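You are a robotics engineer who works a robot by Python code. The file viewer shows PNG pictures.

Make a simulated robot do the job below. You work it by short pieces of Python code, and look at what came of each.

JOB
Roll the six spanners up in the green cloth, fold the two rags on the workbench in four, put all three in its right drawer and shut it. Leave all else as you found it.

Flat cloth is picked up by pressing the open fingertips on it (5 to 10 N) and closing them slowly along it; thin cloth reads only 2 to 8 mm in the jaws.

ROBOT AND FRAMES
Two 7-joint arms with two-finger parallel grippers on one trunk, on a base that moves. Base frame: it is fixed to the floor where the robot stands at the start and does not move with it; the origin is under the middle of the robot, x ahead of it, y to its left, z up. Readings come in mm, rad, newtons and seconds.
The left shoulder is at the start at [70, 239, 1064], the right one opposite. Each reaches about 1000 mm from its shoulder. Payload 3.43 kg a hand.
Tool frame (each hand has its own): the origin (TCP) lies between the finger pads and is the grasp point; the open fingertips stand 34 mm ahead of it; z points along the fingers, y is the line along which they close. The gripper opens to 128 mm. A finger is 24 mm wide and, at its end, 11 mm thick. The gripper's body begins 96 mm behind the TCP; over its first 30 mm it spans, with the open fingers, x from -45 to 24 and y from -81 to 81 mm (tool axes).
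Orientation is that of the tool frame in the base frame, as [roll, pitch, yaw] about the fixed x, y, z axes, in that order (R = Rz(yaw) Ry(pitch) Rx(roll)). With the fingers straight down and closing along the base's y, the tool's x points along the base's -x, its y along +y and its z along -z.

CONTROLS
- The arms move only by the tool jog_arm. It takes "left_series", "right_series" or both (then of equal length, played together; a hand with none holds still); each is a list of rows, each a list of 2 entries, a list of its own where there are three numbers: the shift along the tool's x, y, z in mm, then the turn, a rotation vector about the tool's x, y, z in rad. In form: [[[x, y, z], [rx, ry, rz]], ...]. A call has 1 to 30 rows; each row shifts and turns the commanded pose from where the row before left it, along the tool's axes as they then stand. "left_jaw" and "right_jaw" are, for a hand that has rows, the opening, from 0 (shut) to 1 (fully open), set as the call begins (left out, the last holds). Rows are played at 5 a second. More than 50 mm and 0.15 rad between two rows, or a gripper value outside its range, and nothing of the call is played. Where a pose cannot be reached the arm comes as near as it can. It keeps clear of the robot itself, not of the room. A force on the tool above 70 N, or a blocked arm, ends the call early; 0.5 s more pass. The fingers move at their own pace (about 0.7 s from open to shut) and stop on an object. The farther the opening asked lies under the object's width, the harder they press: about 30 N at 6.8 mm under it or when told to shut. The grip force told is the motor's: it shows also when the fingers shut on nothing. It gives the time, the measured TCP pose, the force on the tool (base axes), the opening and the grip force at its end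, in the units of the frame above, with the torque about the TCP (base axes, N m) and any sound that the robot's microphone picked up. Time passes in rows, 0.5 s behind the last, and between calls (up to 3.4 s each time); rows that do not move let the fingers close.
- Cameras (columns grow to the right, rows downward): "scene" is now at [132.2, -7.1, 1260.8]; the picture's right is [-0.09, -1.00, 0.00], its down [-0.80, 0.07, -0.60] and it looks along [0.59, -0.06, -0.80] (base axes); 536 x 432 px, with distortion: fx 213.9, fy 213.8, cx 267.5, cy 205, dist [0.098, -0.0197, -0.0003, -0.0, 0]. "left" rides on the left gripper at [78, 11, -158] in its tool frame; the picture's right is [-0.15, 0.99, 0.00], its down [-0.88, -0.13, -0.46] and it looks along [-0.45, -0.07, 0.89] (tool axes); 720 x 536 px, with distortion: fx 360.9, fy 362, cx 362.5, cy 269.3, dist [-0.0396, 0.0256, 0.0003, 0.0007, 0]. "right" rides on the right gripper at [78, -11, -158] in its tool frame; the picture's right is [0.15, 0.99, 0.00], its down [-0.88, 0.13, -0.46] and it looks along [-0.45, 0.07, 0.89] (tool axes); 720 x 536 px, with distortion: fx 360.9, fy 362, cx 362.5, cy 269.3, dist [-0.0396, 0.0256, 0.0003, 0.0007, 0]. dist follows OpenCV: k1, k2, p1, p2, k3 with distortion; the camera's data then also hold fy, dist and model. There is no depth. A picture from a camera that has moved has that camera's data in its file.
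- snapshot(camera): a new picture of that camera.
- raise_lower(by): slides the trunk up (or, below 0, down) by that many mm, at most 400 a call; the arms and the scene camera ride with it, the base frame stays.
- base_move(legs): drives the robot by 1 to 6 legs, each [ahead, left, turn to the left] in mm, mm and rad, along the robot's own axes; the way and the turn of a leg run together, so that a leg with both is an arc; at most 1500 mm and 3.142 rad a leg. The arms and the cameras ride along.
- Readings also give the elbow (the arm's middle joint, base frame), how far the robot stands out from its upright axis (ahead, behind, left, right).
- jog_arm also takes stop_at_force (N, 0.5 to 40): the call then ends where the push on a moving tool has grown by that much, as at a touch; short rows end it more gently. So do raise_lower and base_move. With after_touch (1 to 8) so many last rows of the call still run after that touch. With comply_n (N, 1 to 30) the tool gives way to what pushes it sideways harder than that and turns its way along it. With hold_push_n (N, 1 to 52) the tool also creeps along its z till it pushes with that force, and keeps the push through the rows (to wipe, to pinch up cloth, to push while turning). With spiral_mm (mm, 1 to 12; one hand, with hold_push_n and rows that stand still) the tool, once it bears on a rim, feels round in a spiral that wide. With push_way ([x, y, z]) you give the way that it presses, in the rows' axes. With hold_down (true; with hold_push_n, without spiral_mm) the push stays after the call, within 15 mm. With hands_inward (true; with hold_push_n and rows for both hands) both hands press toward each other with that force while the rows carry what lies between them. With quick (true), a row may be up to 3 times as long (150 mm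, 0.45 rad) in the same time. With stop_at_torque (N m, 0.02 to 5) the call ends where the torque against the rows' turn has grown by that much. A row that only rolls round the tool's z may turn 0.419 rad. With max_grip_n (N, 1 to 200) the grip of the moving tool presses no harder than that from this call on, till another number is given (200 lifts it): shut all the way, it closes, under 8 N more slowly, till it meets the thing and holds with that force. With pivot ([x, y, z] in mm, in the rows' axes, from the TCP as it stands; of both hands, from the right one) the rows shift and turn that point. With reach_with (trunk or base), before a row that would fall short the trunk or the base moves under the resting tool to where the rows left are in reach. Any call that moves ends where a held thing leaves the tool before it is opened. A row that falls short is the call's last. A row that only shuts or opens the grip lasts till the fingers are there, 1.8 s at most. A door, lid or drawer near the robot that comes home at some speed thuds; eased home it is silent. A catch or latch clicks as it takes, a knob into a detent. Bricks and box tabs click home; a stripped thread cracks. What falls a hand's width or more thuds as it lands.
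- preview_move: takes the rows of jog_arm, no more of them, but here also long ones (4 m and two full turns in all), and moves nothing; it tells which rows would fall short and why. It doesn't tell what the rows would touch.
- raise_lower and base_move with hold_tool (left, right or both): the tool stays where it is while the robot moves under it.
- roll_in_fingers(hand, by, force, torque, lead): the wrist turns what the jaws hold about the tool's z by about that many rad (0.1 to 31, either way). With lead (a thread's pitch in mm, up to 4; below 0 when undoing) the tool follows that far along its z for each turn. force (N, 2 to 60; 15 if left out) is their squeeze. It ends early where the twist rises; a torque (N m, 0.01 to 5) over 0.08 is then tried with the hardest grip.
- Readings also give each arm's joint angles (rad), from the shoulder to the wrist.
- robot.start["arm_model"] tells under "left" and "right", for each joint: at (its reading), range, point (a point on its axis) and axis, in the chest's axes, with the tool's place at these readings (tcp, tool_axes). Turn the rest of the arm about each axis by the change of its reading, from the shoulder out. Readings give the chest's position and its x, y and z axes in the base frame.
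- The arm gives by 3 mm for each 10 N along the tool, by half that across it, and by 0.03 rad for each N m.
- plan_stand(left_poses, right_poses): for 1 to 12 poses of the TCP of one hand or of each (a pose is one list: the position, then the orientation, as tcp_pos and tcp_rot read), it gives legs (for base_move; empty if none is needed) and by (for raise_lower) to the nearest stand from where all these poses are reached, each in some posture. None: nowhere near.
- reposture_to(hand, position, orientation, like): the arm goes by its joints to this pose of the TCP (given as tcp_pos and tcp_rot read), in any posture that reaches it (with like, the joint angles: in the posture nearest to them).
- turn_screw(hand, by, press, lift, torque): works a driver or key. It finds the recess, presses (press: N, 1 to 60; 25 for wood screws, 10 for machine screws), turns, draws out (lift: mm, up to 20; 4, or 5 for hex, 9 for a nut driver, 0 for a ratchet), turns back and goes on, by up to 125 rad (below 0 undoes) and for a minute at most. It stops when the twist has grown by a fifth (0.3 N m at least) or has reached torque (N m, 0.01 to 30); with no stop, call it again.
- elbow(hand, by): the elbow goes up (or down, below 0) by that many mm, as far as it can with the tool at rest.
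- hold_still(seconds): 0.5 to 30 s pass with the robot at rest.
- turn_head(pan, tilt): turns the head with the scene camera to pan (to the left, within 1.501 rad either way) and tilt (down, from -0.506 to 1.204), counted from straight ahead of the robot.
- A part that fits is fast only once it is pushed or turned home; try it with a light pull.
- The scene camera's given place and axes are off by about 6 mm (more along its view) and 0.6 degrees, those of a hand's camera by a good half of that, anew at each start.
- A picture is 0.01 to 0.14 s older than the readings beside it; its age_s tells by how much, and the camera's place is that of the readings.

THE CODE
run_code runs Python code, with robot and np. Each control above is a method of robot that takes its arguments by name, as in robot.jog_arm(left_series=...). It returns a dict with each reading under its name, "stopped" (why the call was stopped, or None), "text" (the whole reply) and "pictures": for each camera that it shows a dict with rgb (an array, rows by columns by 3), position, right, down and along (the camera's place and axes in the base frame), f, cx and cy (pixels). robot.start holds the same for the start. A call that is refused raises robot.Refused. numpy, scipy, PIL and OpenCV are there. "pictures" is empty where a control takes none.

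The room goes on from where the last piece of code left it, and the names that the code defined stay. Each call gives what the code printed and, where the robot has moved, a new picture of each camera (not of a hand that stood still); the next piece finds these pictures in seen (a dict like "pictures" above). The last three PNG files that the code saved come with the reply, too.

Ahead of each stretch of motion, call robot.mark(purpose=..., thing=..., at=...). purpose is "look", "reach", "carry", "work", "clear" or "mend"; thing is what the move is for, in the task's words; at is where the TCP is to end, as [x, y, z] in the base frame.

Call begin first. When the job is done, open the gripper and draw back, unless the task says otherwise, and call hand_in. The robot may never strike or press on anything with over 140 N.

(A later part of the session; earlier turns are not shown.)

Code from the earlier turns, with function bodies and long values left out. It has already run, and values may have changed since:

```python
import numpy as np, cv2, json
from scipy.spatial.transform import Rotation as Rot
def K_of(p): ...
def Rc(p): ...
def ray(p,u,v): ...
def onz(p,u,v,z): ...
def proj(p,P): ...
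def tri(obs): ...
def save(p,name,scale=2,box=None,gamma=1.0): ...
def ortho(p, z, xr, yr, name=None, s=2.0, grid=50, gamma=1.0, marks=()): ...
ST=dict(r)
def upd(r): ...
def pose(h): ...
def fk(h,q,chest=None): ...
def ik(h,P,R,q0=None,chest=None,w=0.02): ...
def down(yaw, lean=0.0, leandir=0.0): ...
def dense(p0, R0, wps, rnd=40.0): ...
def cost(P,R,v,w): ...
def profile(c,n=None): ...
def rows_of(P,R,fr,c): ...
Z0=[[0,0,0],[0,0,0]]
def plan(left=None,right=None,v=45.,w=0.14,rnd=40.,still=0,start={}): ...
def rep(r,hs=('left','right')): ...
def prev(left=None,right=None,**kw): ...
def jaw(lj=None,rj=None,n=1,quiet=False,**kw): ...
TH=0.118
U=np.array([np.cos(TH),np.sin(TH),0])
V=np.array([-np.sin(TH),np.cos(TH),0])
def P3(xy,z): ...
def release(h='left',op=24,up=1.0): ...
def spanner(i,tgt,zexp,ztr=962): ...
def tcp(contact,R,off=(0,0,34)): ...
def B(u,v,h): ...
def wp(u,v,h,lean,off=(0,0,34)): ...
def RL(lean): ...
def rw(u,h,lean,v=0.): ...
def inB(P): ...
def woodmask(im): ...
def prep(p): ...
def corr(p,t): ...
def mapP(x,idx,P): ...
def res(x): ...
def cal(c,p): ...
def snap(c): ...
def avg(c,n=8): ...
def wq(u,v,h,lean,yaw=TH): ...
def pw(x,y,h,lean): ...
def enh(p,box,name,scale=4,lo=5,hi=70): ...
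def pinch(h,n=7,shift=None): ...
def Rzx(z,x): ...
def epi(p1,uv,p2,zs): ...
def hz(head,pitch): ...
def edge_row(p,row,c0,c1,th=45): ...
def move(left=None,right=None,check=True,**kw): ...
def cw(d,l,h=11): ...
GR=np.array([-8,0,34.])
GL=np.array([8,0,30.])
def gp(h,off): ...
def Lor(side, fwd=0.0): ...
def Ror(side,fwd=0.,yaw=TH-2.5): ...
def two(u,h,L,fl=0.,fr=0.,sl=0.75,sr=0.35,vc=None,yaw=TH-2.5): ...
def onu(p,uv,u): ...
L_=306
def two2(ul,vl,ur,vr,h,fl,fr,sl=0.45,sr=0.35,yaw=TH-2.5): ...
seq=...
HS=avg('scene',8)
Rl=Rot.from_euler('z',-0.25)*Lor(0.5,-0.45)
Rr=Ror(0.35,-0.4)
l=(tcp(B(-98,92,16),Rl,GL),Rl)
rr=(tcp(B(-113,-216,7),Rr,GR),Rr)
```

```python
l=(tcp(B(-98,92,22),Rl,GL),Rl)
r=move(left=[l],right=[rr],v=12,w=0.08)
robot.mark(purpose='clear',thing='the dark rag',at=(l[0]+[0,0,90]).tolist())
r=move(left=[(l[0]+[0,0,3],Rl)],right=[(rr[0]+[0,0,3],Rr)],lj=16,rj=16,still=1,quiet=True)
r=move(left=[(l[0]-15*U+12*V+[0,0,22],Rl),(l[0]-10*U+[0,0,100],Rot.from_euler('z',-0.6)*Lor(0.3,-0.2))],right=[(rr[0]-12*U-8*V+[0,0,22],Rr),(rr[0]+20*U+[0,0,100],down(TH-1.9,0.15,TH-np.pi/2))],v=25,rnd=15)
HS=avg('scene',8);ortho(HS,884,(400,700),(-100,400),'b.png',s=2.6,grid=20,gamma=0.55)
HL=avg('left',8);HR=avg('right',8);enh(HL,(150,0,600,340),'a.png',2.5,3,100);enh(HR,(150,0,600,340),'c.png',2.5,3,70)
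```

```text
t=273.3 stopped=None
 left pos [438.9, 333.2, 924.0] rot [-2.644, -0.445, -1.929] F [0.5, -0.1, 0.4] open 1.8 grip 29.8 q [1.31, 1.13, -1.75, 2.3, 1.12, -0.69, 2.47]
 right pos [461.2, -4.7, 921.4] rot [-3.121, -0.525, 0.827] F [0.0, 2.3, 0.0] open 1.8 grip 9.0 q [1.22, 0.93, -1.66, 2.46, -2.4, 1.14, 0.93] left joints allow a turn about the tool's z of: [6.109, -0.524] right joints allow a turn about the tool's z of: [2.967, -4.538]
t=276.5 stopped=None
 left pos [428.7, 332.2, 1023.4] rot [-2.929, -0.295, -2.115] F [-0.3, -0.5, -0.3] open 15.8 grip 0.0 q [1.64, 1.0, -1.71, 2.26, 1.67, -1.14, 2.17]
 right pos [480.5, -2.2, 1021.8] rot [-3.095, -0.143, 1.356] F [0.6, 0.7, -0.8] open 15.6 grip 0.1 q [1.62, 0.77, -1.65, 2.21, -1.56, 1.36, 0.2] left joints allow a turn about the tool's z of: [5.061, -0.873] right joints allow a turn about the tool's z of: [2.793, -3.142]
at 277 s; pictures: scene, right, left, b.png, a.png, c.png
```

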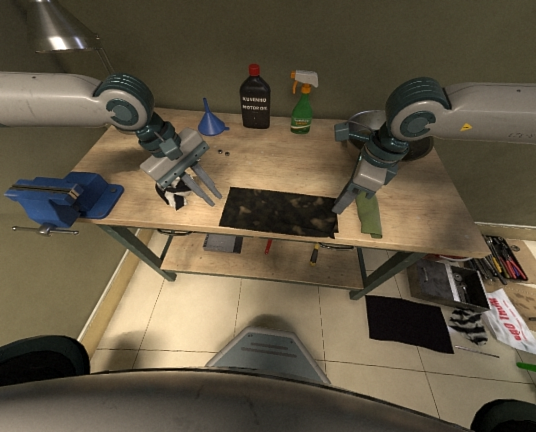

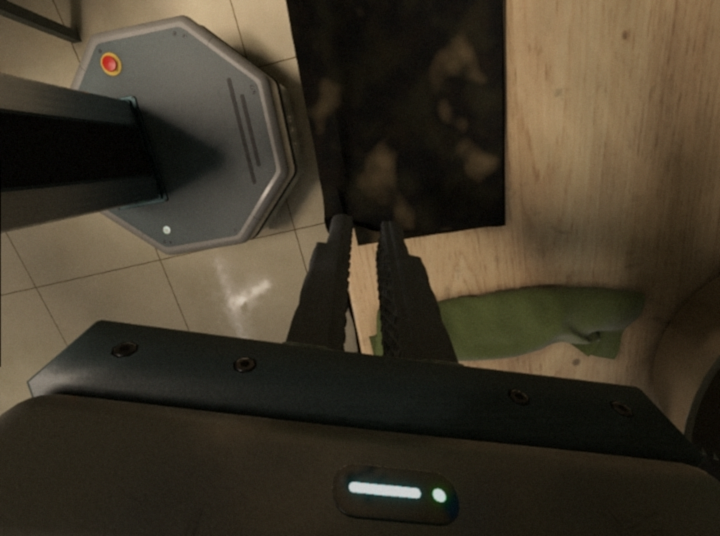

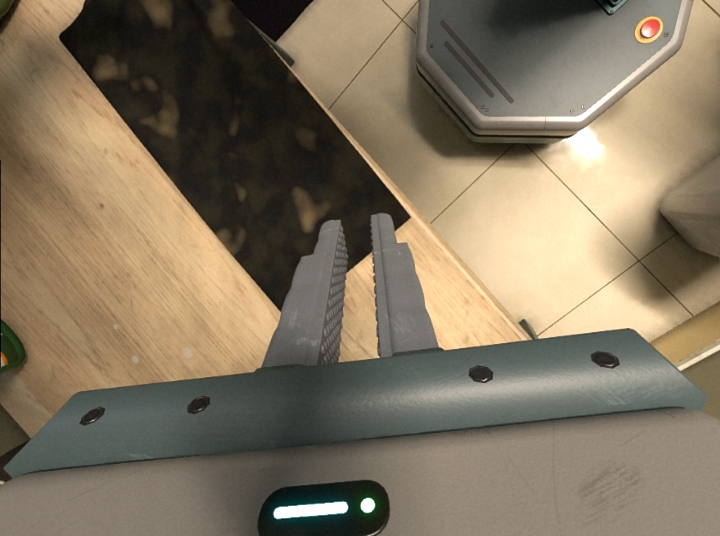

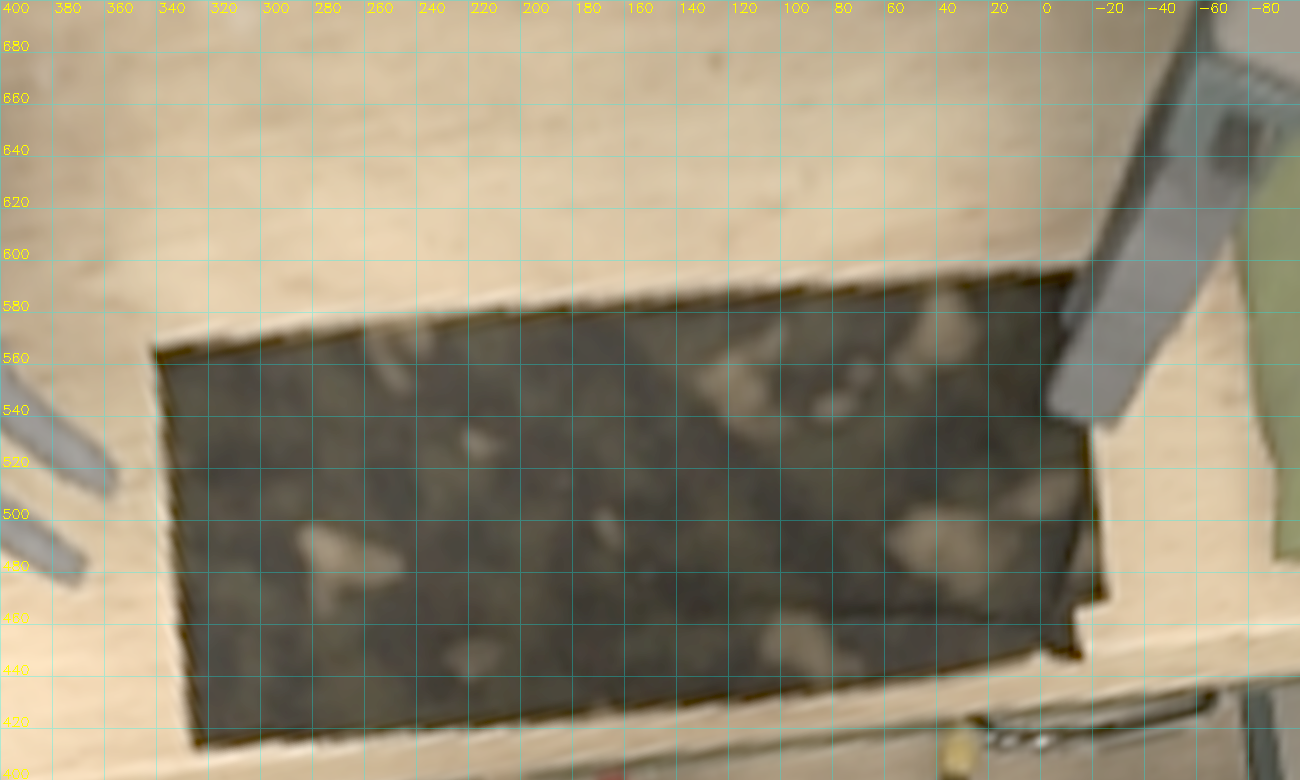

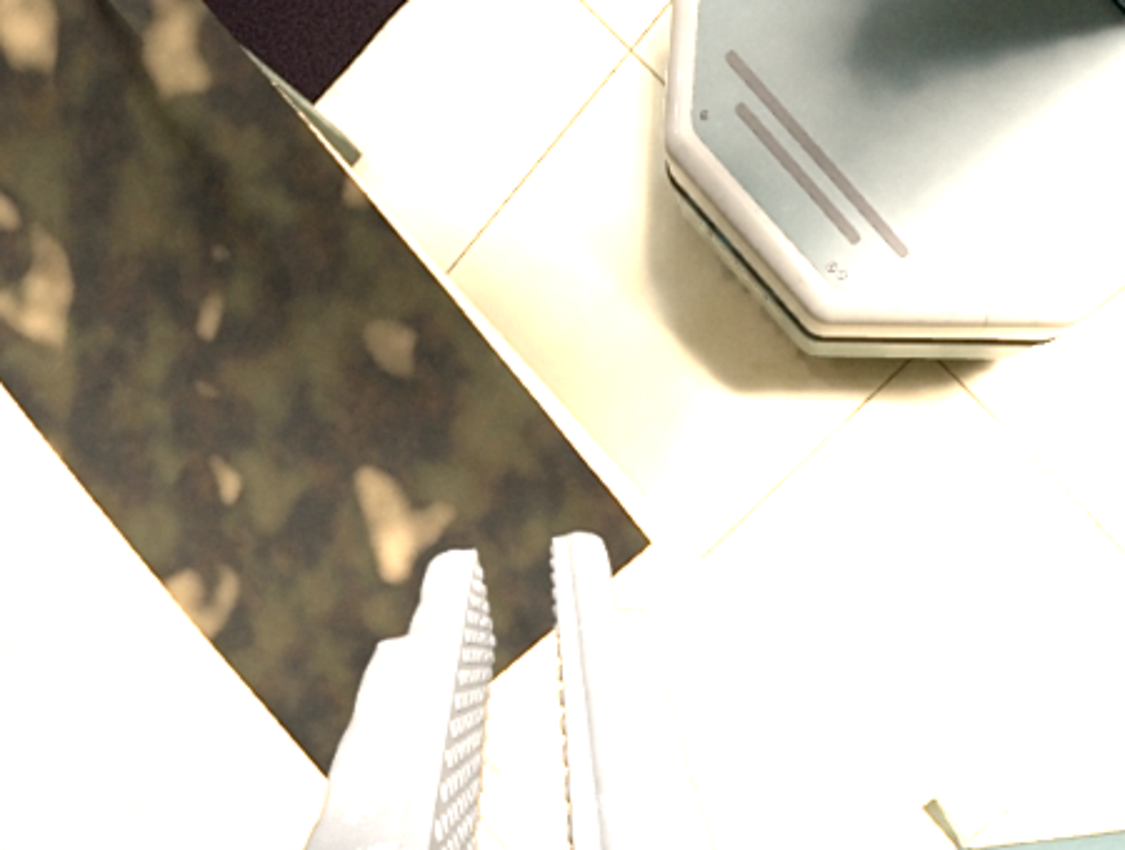

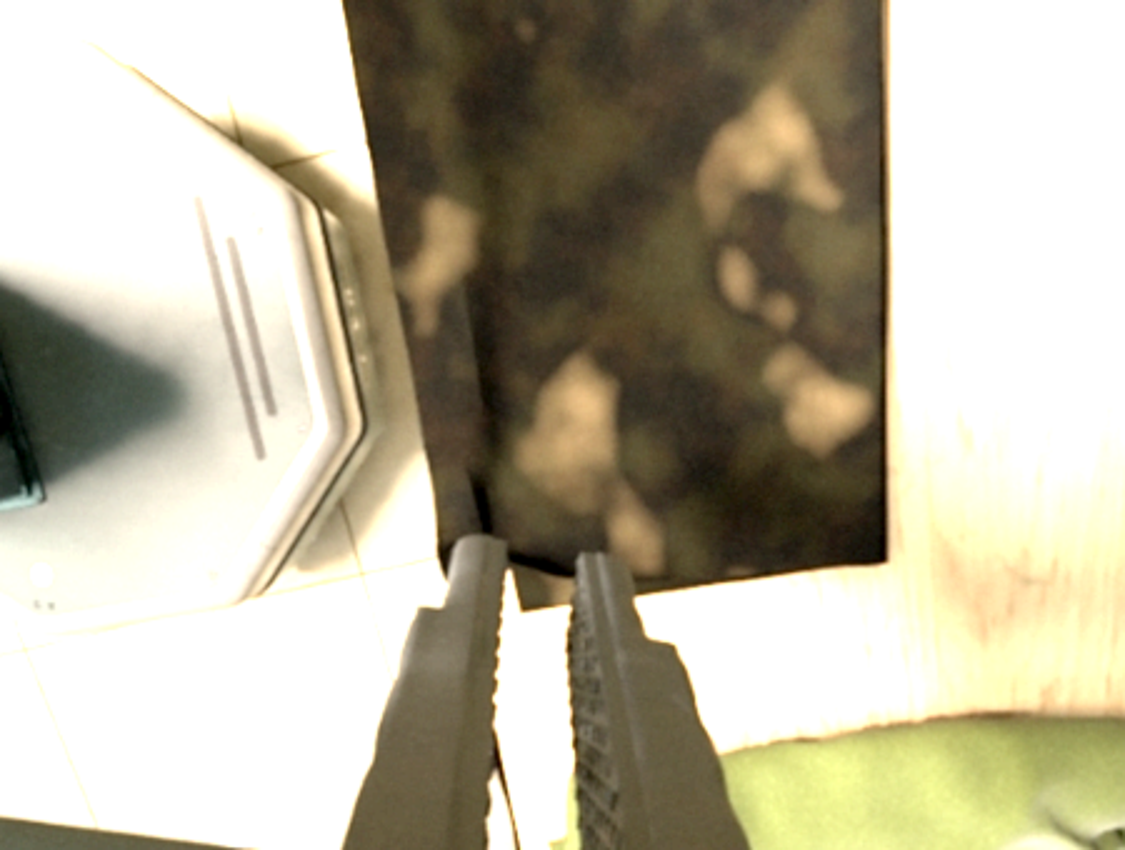

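```python
RN=down(TH,-0.12,TH);RFa=down(TH-np.pi,0.12,TH)
def nf(un,uf,v,h,side=0.):
    S=Rot.from_rotvec(U*side)   # positive: hands lean to the right
    a=S*RN;b=S*RFa
    return (tcp(B(un,v,h),a),a),(tcp(B(uf,v,h),b),b)
l,rr=nf(-95,7,-68,7)
print(ik('left',*l),ik('right',*rr))
l1,r1=nf(-95,7,-68,45)
robot.mark(purpose='reach',thing='the middle line of the dark rag',at=l[0].tolist())
r=move(left=[(l1[0]+40*V+[0,0,20],RN),l1,l],right=[(r1[0]-30*V+20*U+[0,0,25],down(TH-2.9,0.12,TH)),r1,rr],lj=40,rj=40,v=35,rnd=25)
```

```text
(array([ 1.59,  0.27, -1.91,  2.05,  1.31, -1.29,  1.83]), np.float64(0.00892503189411042), np.float64(5.7995206796239566e-05)) (array([ 1.49,  0.22, -1.74,  1.49, -1.52,  1.41,  1.26]), np.float64(0.012052426265137781), np.float64(0.00013255601897870815))
t=279.5 stopped=None
 left pos [463.1, 152.5, 921.5] rot [3.14, 0.117, -3.021] F [0.3, -0.1, 0.4] open 39.8 grip 0.1 q [1.59, 0.28, -1.89, 2.06, 1.31, -1.32, 1.84]
 right pos [573.3, 164.1, 921.4] rot [3.142, 0.124, 0.119] F [0.4, -0.2, 0.9] open 39.6 grip 0.0 q [1.52, 0.22, -1.77, 1.5, -1.49, 1.39, 1.26] left joints allow a turn about the tool's z of: [4.887, -1.222] right joints allow a turn about the tool's z of: [1.745, -4.189]
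at 280 s; pictures: scene, right, left
```

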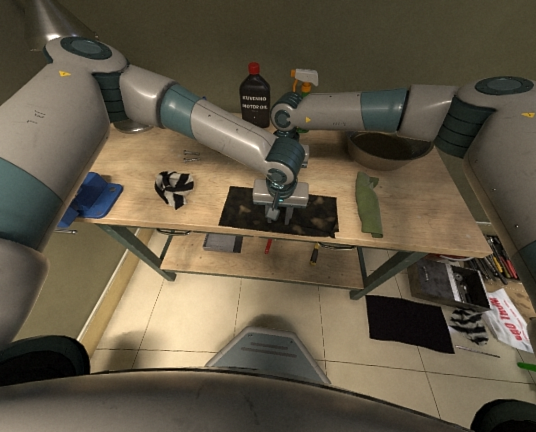

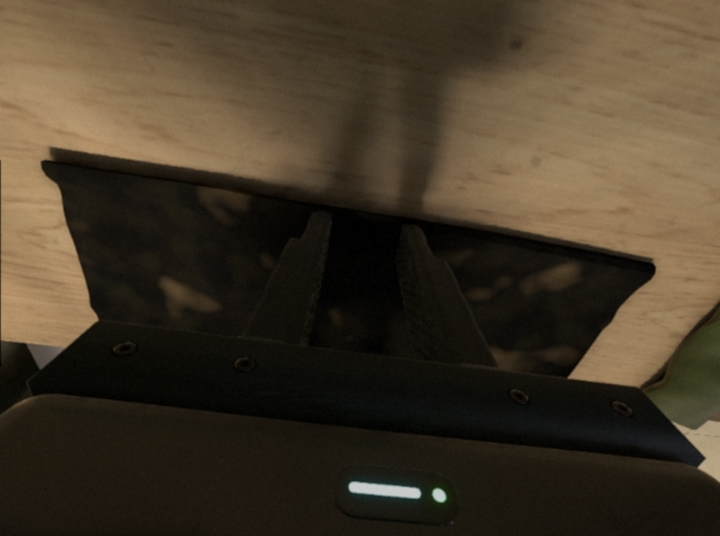

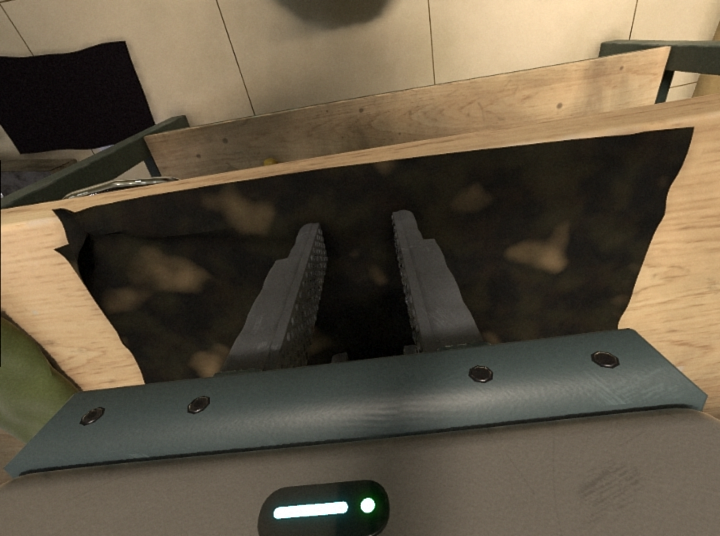

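```python
l,rr=nf(-91,6,-68,4.5)
robot.mark(purpose='work',thing='pinch the middle line of the dark rag',at=l[0].tolist())
r=move(left=[l],right=[rr],v=8,quiet=True)
r=upd(robot.jog_arm(left_series=[Z0]*4,right_series=[Z0]*4,hold_push_n=8));rep(r)
r=upd(robot.jog_arm(left_series=[Z0]*3,right_series=[Z0]*3,hold_push_n=8,left_jaw=0,right_jaw=0,max_grip_n=7));rep(r)
HL=avg('left',8);HR=avg('right',8);enh(HL,(200,100,540,340),'a.png',3,3,90);enh(HR,(200,120,540,340),'c.png',3,3,50)
```

```text
t=281.5 stopped=None
 left pos [467.9, 152.3, 916.5] rot [3.14, 0.115, -3.023] F [-0.6, 1.7, 9.8] open 39.8 grip 0.0 q [1.58, 0.28, -1.89, 2.04, 1.31, -1.31, 1.82]
 right pos [571.3, 165.0, 916.9] rot [3.142, 0.117, 0.12] F [2.3, -0.9, 7.1] open 39.6 grip 0.1 q [1.51, 0.22, -1.77, 1.51, -1.5, 1.38, 1.27] left_mean force: [-0.59, 0.82, 5.83] right_mean force: [1.7, -0.5, 4.17] left joints allow a turn about the tool's z of: [4.887, -1.222] right joints allow a turn about the tool's z of: [1.745, -4.189]
t=284.8 stopped=None
 left pos [468.6, 151.9, 916.5] rot [-3.136, 0.117, -3.028] F [-0.1, -0.4, 9.2] open 3.1 grip 12.4 q [1.57, 0.28, -1.89, 2.04, 1.3, -1.31, 1.82]
 right pos [571.1, 164.9, 916.9] rot [-3.14, 0.115, 0.119] F [1.5, -0.9, 6.9] open 3.3 grip 7.2 q [1.51, 0.22, -1.77, 1.51, -1.51, 1.38, 1.28] left_mean force: [0.18, -0.07, 7.53] right_mean force: [0.55, -0.94, 8.02] left joints allow a turn about the tool's z of: [4.887, -1.222] right joints allow a turn about the tool's z of: [1.745, -4.189]
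at 285 s; pictures: scene, right, left, a.png, c.png
```

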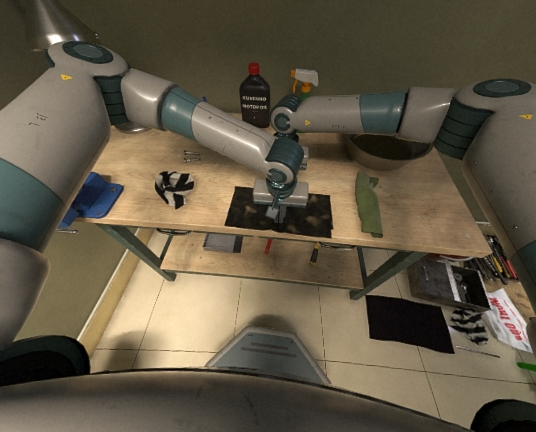

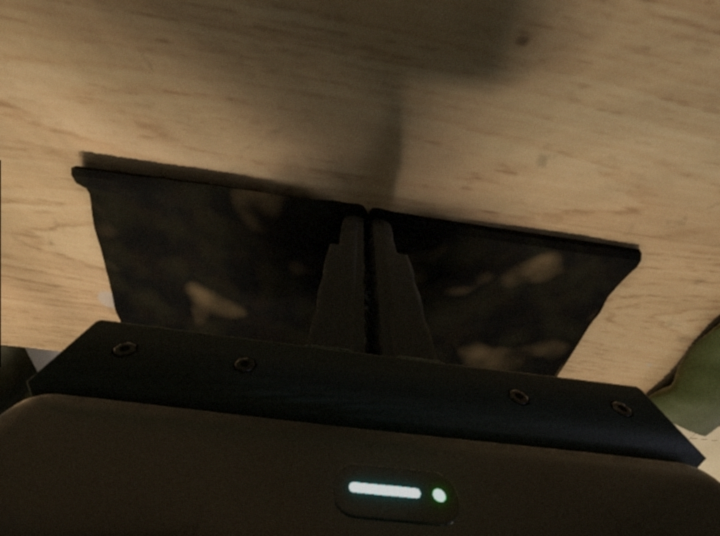

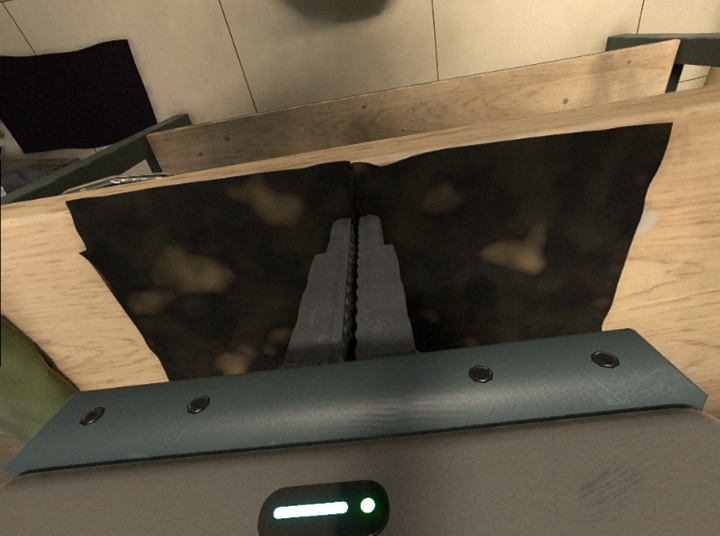

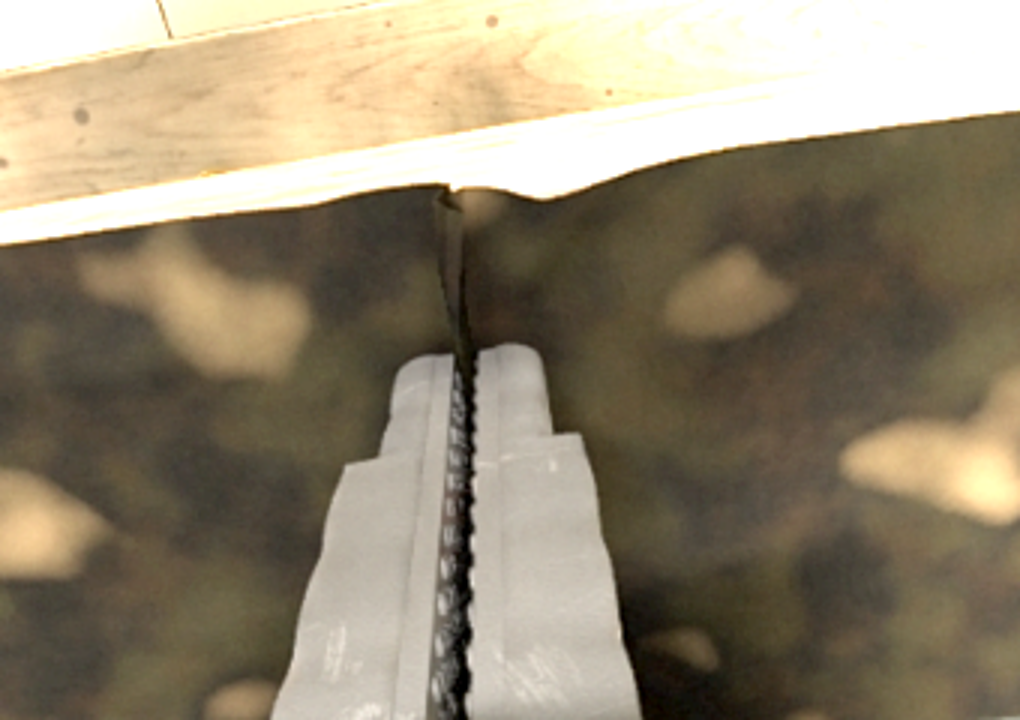

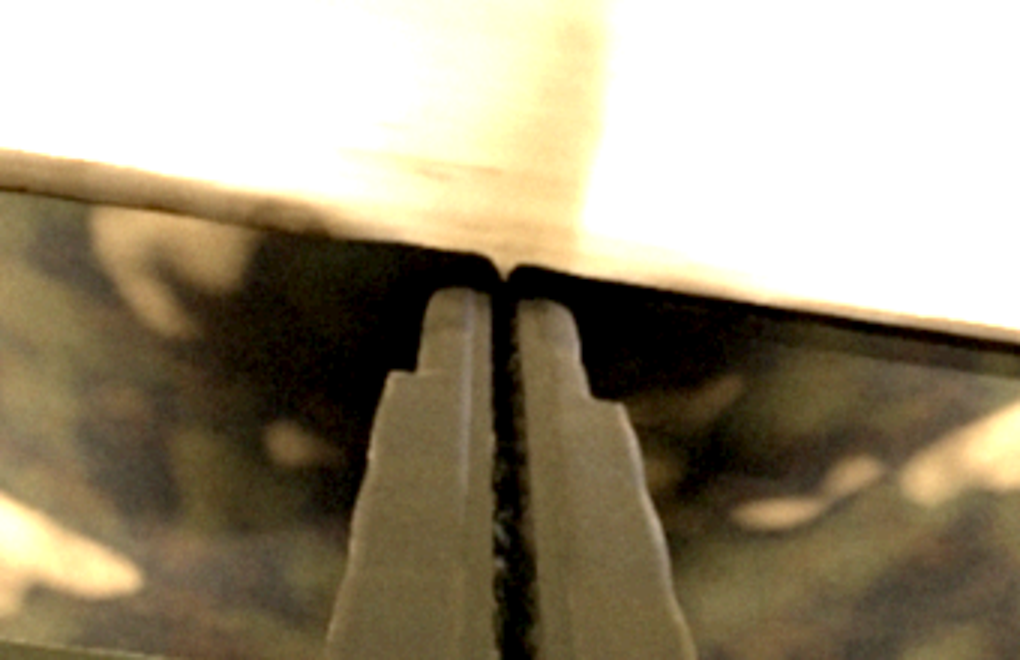

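```python
robot.mark(purpose='work',thing='fold the dark rag in four',at=nf(-81,16,-68,185)[0][0].tolist())
seq=[nf(-90,7,-68,30),nf(-80,17,-68,182)]
r=move(left=[s[0] for s in seq],right=[s[1] for s in seq],v=22,lj=0,rj=0,max_grip_n=200,still=2)
HS=avg('scene',6);enh(HS,(200,140,360,260),'b.png',7,5,110)
HL=avg('left',6);HR=avg('right',6);enh(HL,(200,100,540,340),'a.png',3,3,90);enh(HR,(200,120,540,340),'c.png',3,3,50)
```

```text
t=287.5 stopped=None
 left pos [477.3, 153.3, 1093.3] rot [3.136, 0.124, -3.019] F [0.3, 0.5, -0.3] open 3.1 grip 13.0 q [1.84, 0.31, -1.68, 2.05, 1.66, -1.46, 1.74]
 right pos [583.7, 166.0, 1092.9] rot [-3.14, 0.126, 0.119] F [0.4, -0.1, -0.6] open 2.9 grip 30.3 q [1.73, 0.22, -1.63, 1.49, -1.3, 1.6, 1.25] left_mean force: [0.16, 0.28, -0.08] right_mean force: [0.33, -0.36, -0.5] left joints allow a turn about the tool's z of: [4.712, -1.222] right joints allow a turn about the tool's z of: [2.269, -4.189]
at 288 s; pictures: scene, right, left, b.png, a.png, c.png
```

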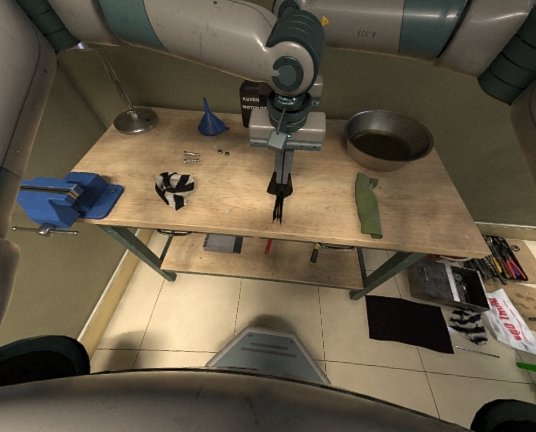

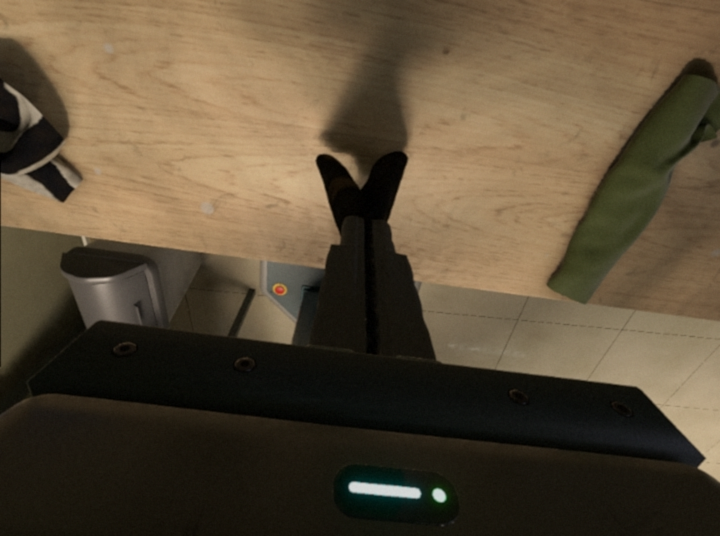

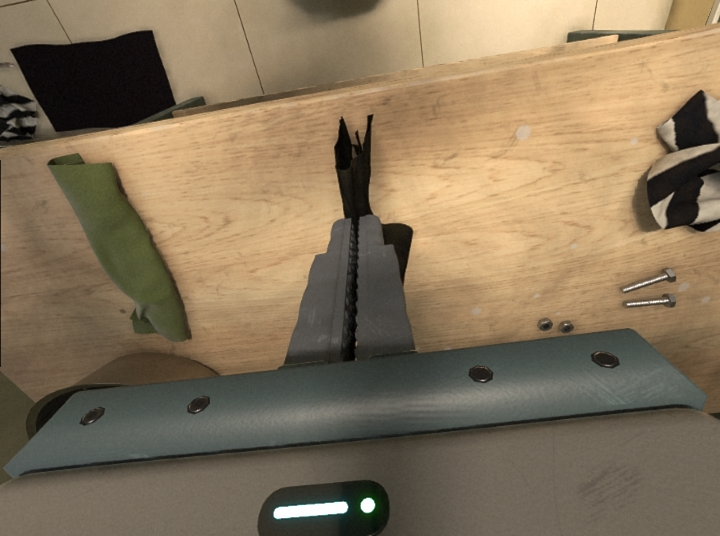

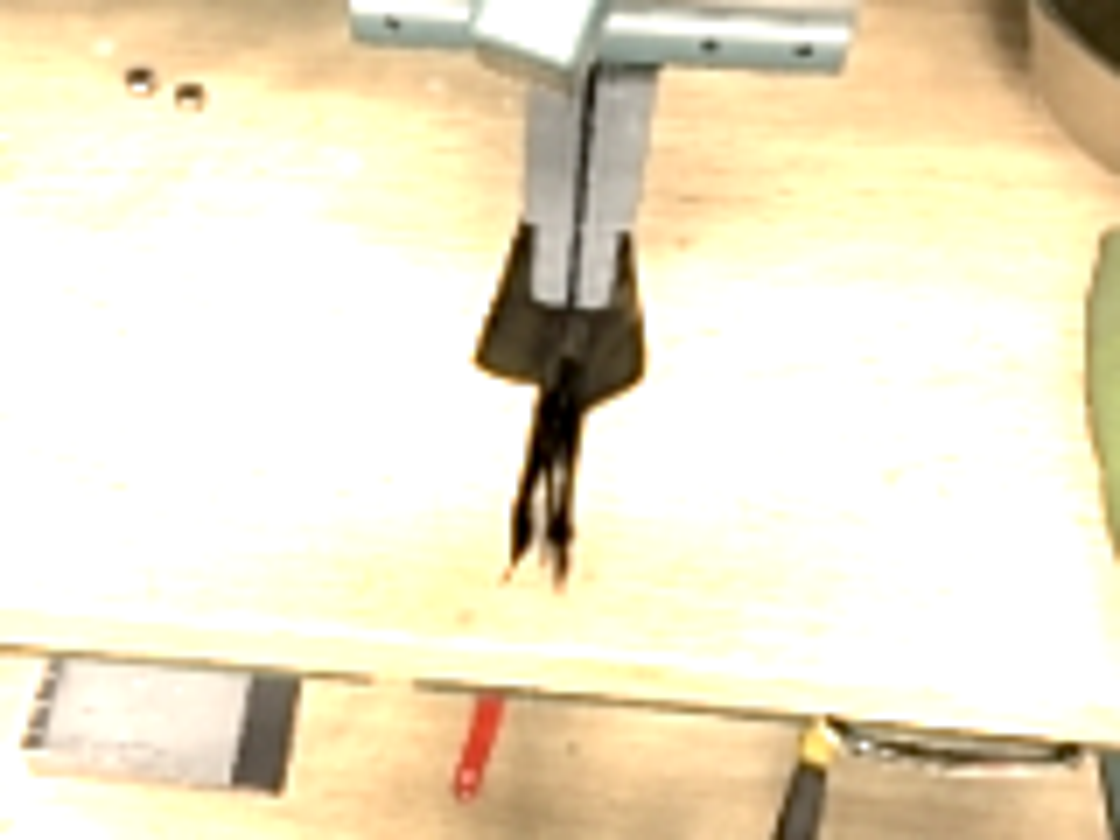

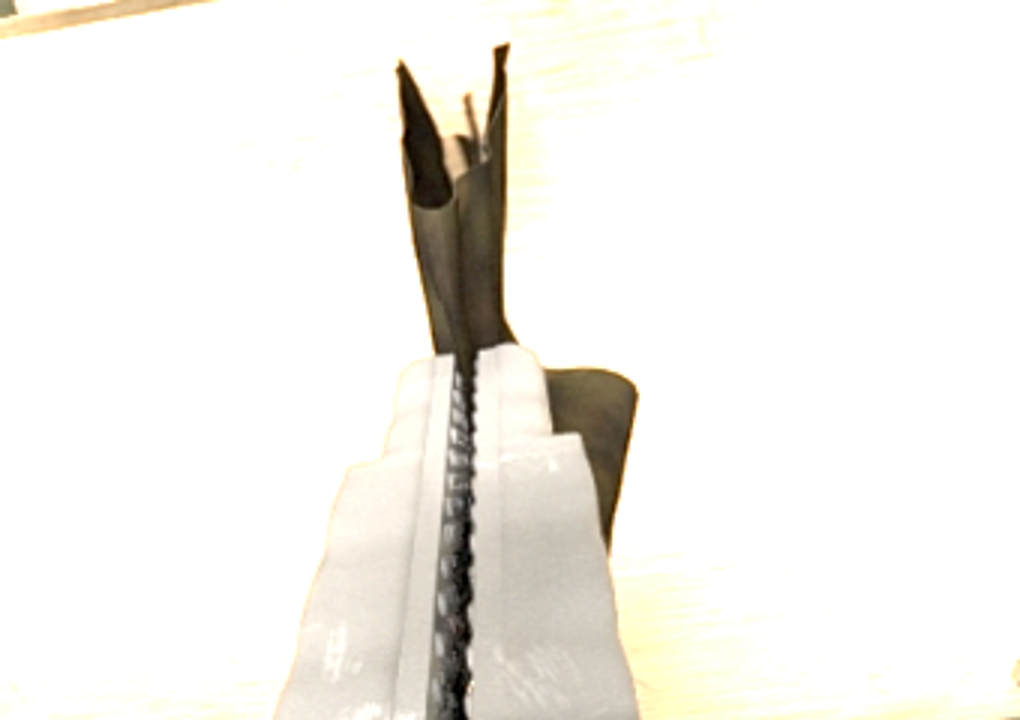

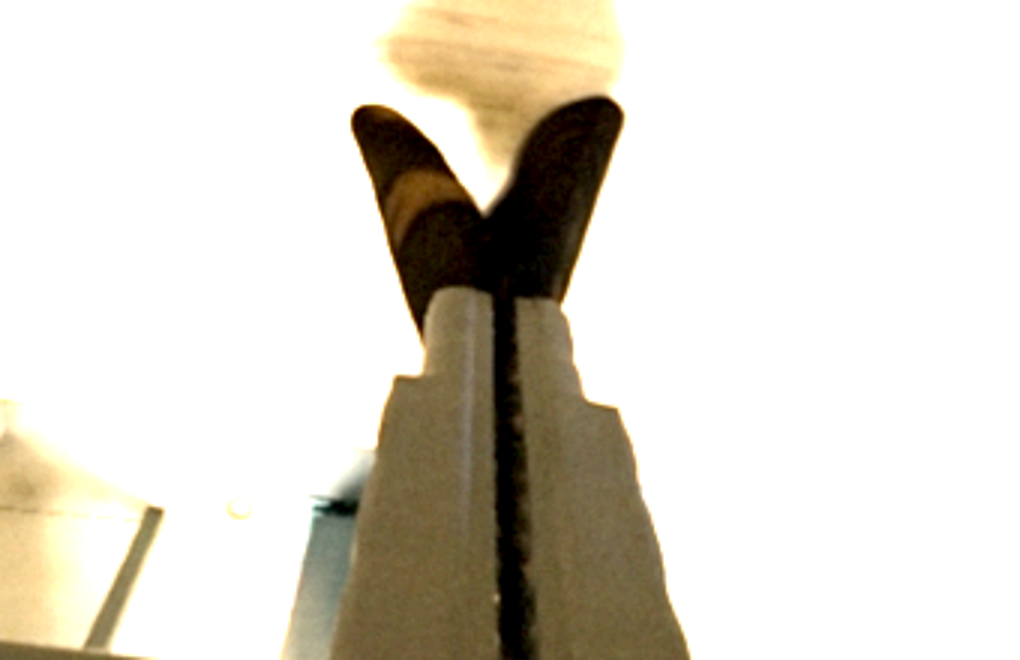

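```python
seq=[nf(-80,17,-66,166),nf(-80,17,-100,140,0.05),nf(-80,17,-195,58,0.25),nf(-80,17,-255,20,0.42),nf(-80,17,-272,12,0.45)]
robot.mark(purpose='work',thing='lay the folded dark rag down',at=seq[-1][0][0].tolist())
r=move(left=[s[0] for s in seq],right=[s[1] for s in seq],v=18,w=0.08,rnd=15)
HS=avg('scene',6);enh(HS,(260,140,420,260),'b.png',7,5,110)
HL=avg('left',6);HR=avg('right',6);enh(HL,(250,60,720,360),'a.png',2.5,3,90);enh(HR,(0,100,470,360),'c.png',2.5,3,50)
```

```text
Traceback (most recent call last):
  File "code82", line 4, in <module>
    r=move(left=[s[0] for s in seq],right=[s[1] for s in seq],v=18,w=0.08,rnd=15)
  File "code67", line 11, in move
    if 'every row is in reach' not in t: raise RuntimeError(t)
                                         ^^^^^^^^^^^^^^^^^^^^^
RuntimeError: left hand would fall short: row 4 (row 4: the arm would meet the robot's body; short by 15.0 mm and 0.035 rad; no clear posture reaches the last pose from here; it does with the base -71.0 mm ahead and -71.0 to the left; it does with the tool turned by [-0.262, -0.017, -0.035] rad about the base axes; with reach_with the robot looks for a place from which the rows are in reach)
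at 288 s; pictures: scene
```

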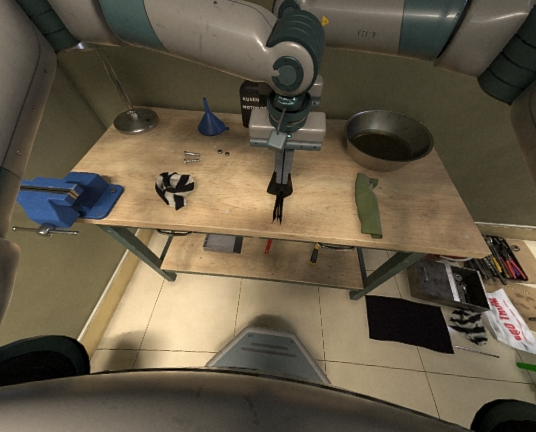

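```python
print(pose('left'), pose('right'))
p=snap('scene'); save(p,'s.png',2)
```

```text
(array([ 477.3,  153.3, 1093.3]), Rotation.from_matrix(array([[-0.98, -0.12,  0.12],
                            [-0.12,  0.99,  0.02],
                            [-0.12,  0.01, -0.99]]))) (array([ 583.7,  166. , 1092.9]), Rotation.from_matrix(array([[ 0.99,  0.12, -0.12],
                            [ 0.12, -0.99, -0.01],
                            [-0.13, -0.  , -0.99]])))
at 288 s; pictures: s.png
```

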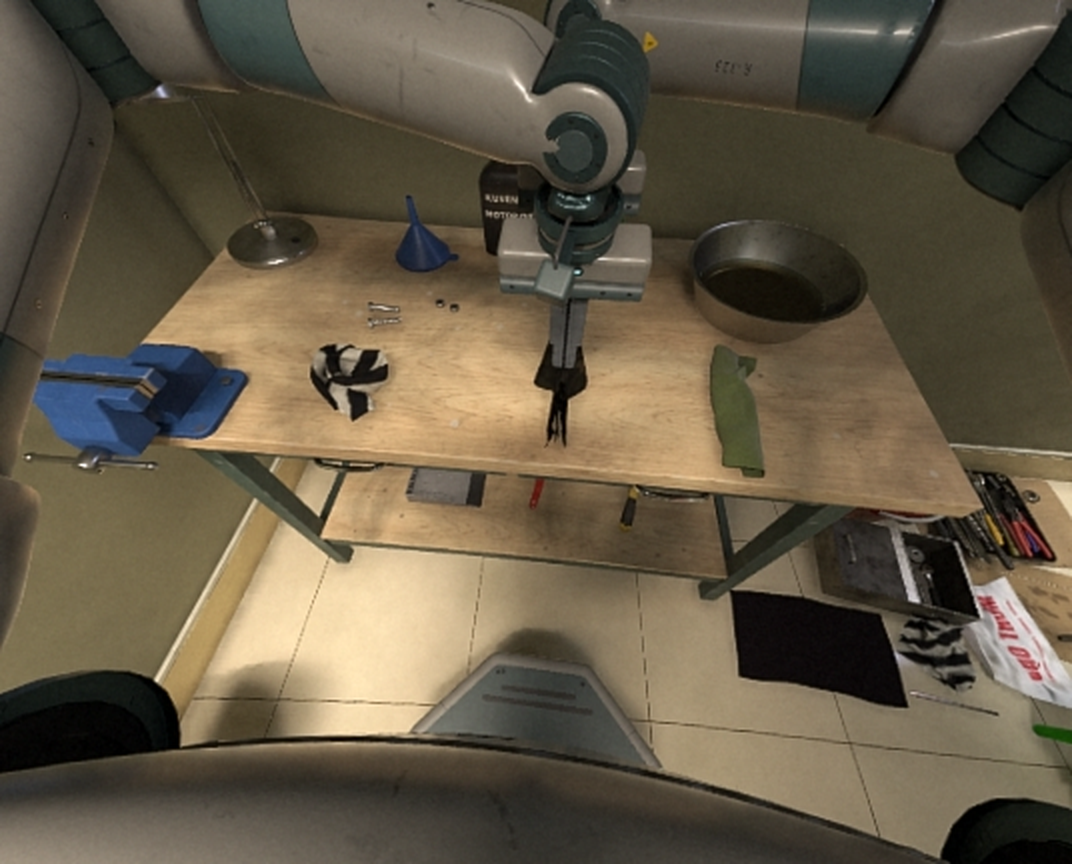

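```python
for sd,ve in [(0.2,-262),(0.15,-262),(0.1,-262),(0.25,-255),(0.3,-250)]:
    seq=[nf(-80,17,-66,166),nf(-80,17,-100,140,0.03),nf(-80,17,-190,58,sd*0.6),nf(-80,17,ve+15,20,sd),nf(-80,17,ve,10,sd)]
    print(sd,ve);prev([s[0] for s in seq],[s[1] for s in seq],rnd=15)
```

```text
0.2 -262
every row is in reach
0.15 -262
every row is in reach
0.1 -262
every row is in reach
0.25 -255
every row is in reach
0.3 -250
every row is in reach
at 288 s; pictures: scene
```

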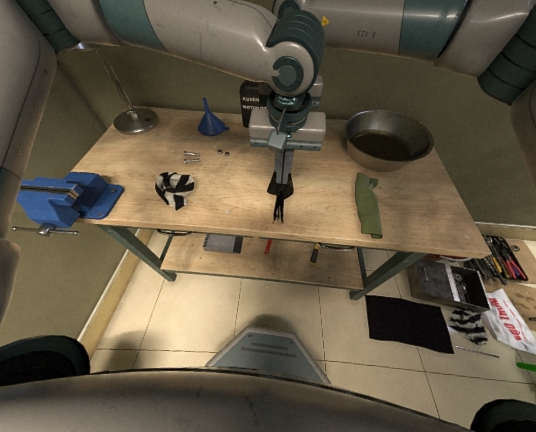

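```python
sd,ve=0.25,-257
seq=[nf(-80,17,-66,166),nf(-80,17,-100,140,0.03),nf(-80,17,-190,58,sd*0.6),nf(-80,17,ve+15,20,sd),nf(-80,17,ve,10,sd)]
robot.mark(purpose='work',thing='dark rag: lay it down folded in four',at=seq[-1][0][0].round().tolist())
r=move([s[0] for s in seq],[s[1] for s in seq],v=18,w=0.08,rnd=15)
p=avg('scene',3); save(p,'s.png',4,(220,110,420,260))
```

```text
t=293.1 stopped=None
 left pos [501.3, -43.1, 924.3] rot [2.894, 0.117, -3.051] F [-0.4, 0.4, 0.8] open 3.1 grip 12.5 q [1.58, -0.32, -1.89, 1.38, 1.54, -1.52, 1.7]
 right pos [604.9, -31.4, 924.6] rot [-2.89, 0.117, 0.143] F [0.9, 1.5, 0.1] open 2.9 grip 29.6 q [1.44, 0.73, -1.67, 1.68, -1.44, 1.27, 0.89] left joints allow a turn about the tool's z of: [4.538, -1.222] right joints allow a turn about the tool's z of: [2.094, -3.84]
at 293 s; pictures: scene, right, left, s.png
```

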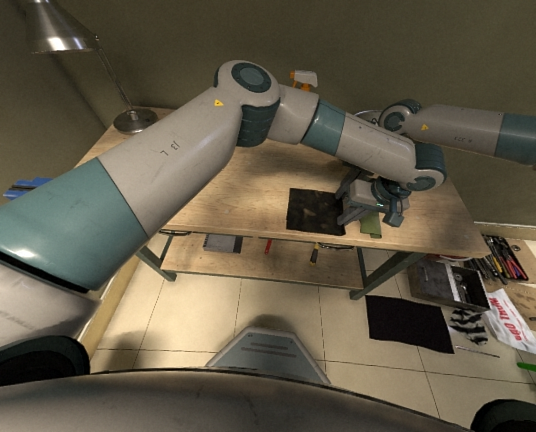

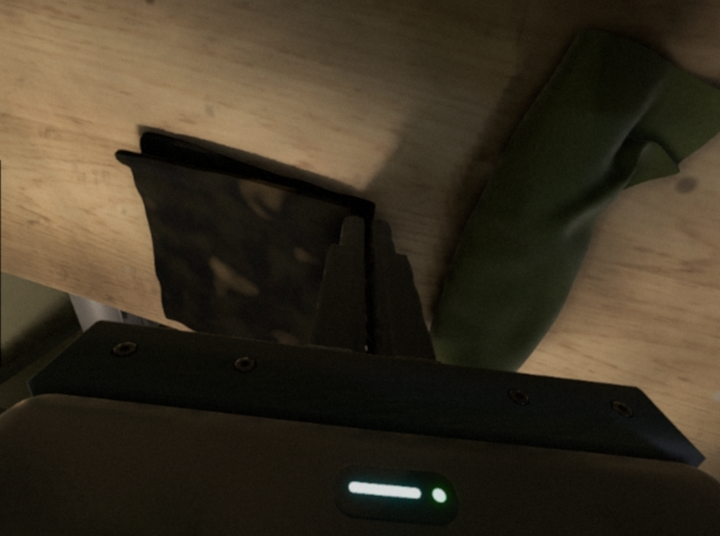

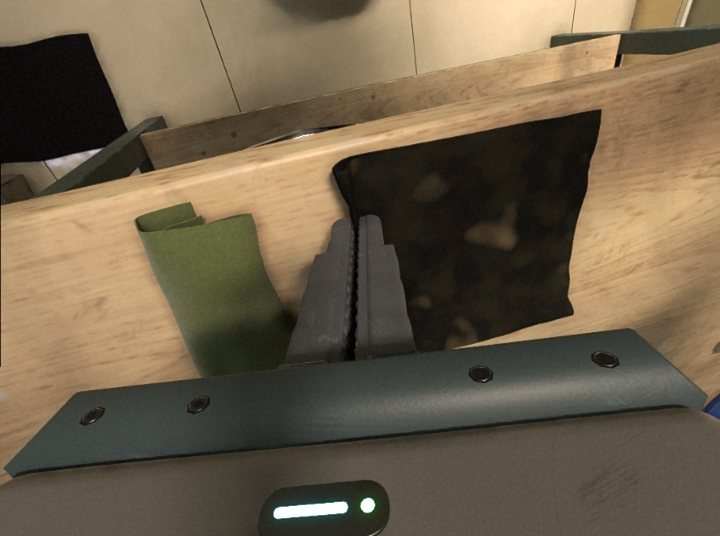

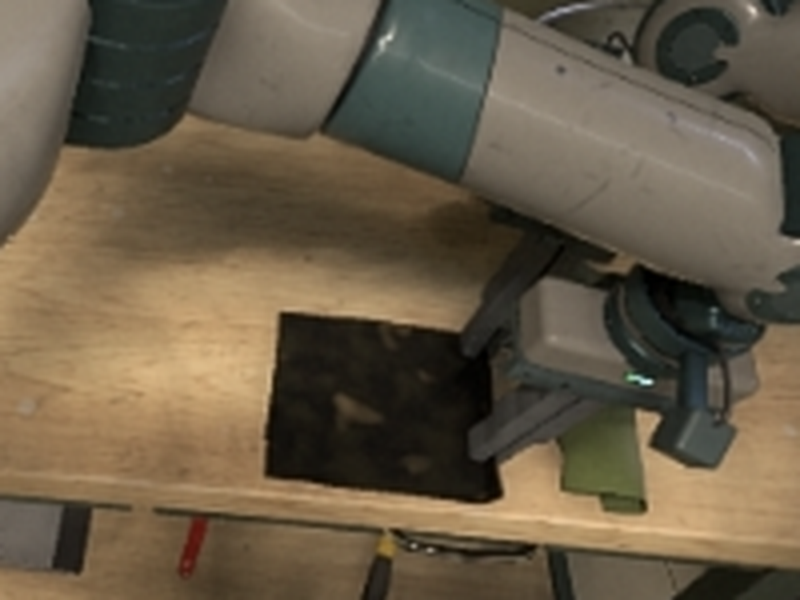

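```python
pic_lamp1=avg('scene',3)
seq=[nf(-80,17,-260,11,0.25),nf(-80,17,-272,28,0.25),nf(-80,17,-275,60,0.2)]
robot.mark(purpose='clear',thing='dark rag',at=seq[-1][0][0].round().tolist())
jaw(15,15,n=1,quiet=True)
r=move([s[0] for s in seq],[s[1] for s in seq],v=14,w=0.08,rnd=8)
```

```text
t=295.3 stopped=None
 left pos [502.9, -59.5, 973.5] rot [2.934, 0.119, -3.054] F [-0.3, 0.5, -0.1] open 15.0 grip 0.1 q [1.64, -0.32, -1.82, 1.39, 1.59, -1.53, 1.68]
 right pos [607.9, -46.0, 973.9] rot [-2.944, 0.112, 0.143] F [1.2, 1.0, -0.6] open 14.7 grip 0.0 q [1.52, 0.74, -1.66, 1.7, -1.42, 1.37, 0.91] left joints allow a turn about the tool's z of: [4.538, -1.222] right joints allow a turn about the tool's z of: [2.094, -3.84]
at 295 s; pictures: scene, right, left
```

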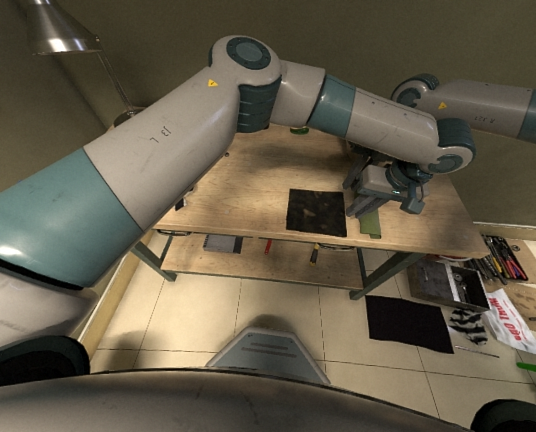

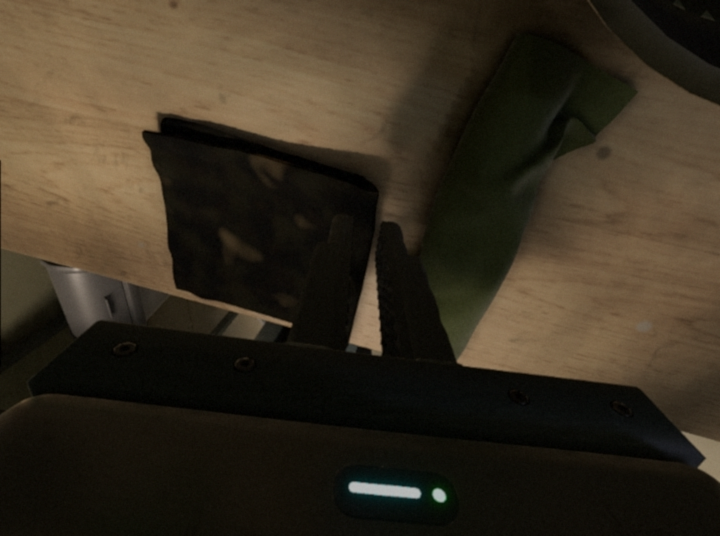

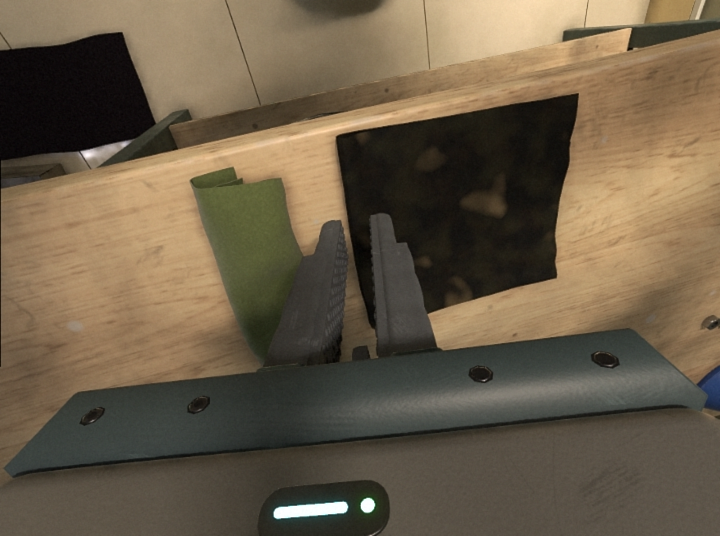

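```python
p=avg('scene',4); pic_lamp1=p
print(ST.keys())
for k in ST.keys():
    if 'stand' in k or 'elbow' in k or 'base' in k: print(k,ST[k])
for uv in [(148,232),(120,290),(93,335)]:
    P=onz(p,uv[0],uv[1],0); print(uv,P,inB(P))
save(p,'s.png',3,(0,0,300,400))
l=avg('left',3)
for n,uv in dict(a=(337,135),b=(578,94),c=(556,278)).items(): print(n,inB(onz(l,uv[0],uv[1],885)))
rr=avg('right',3)
for n,uv in dict(a=(144,131),b=(377,186),c=(175,287),d=(162,117)).items(): print(n,inB(onz(rr,uv[0],uv[1],885)))
```

```text
dict_keys(['stopped', 'text', 'time_s', 'left_tcp_pos', 'left_tcp_rot', 'left_wrist_force', 'left_torque', 'left_opening', 'left_grip_force', 'left_joint angles', 'left_elbow', 'right_tcp_pos', 'right_tcp_rot', 'right_wrist_force', 'right_torque', 'right_opening', 'right_grip_force', 'right_joint angles', 'right_elbow', 'trunk travel left (down, up)', 'robot x, y, heading', 'stands out', 'chest position', 'chest axes', 'head pan, tilt', 'pictures', "left joints allow a turn about the tool's z of", 'stopped in row 7 (left hand)', 'left_mean force', 'right_mean force', 'stopped in row 5 (left hand)', 'stopped in row 6 (left hand)', "right joints allow a turn about the tool's z of", 'stopped in row 4 (right hand)', 'stopped in row 4 (left hand)', 'left hand out of reach, approached as far as the arm can'])
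left_elbow [441.0, 218.0, 1287.0]
right_elbow [447.0, -365.0, 1247.0]
stands out [720.0, 300.0, 310.0, 580.0]
(148, 232) [ 697.8  1148.51    0.  ] [ 251.    894.23 -881.  ]
(120, 290) [ 295.12 1089.09    0.  ] [-155.88  882.64 -881.  ]
(93, 335) [  59.91 1080.32    0.  ] [-390.48  901.61 -881.  ]
a [-126.55 -268.78    4.  ]
b [-120.11  -96.1     4.  ]
c [ 43.04 -86.79   4.  ]
a [ 29.94 -93.59   4.  ]
b [  28.62 -273.54    4.  ]
c [-114.65  -99.04    4.  ]
d [  43.11 -110.61    4.  ]
at 295 s; pictures: s.png
```

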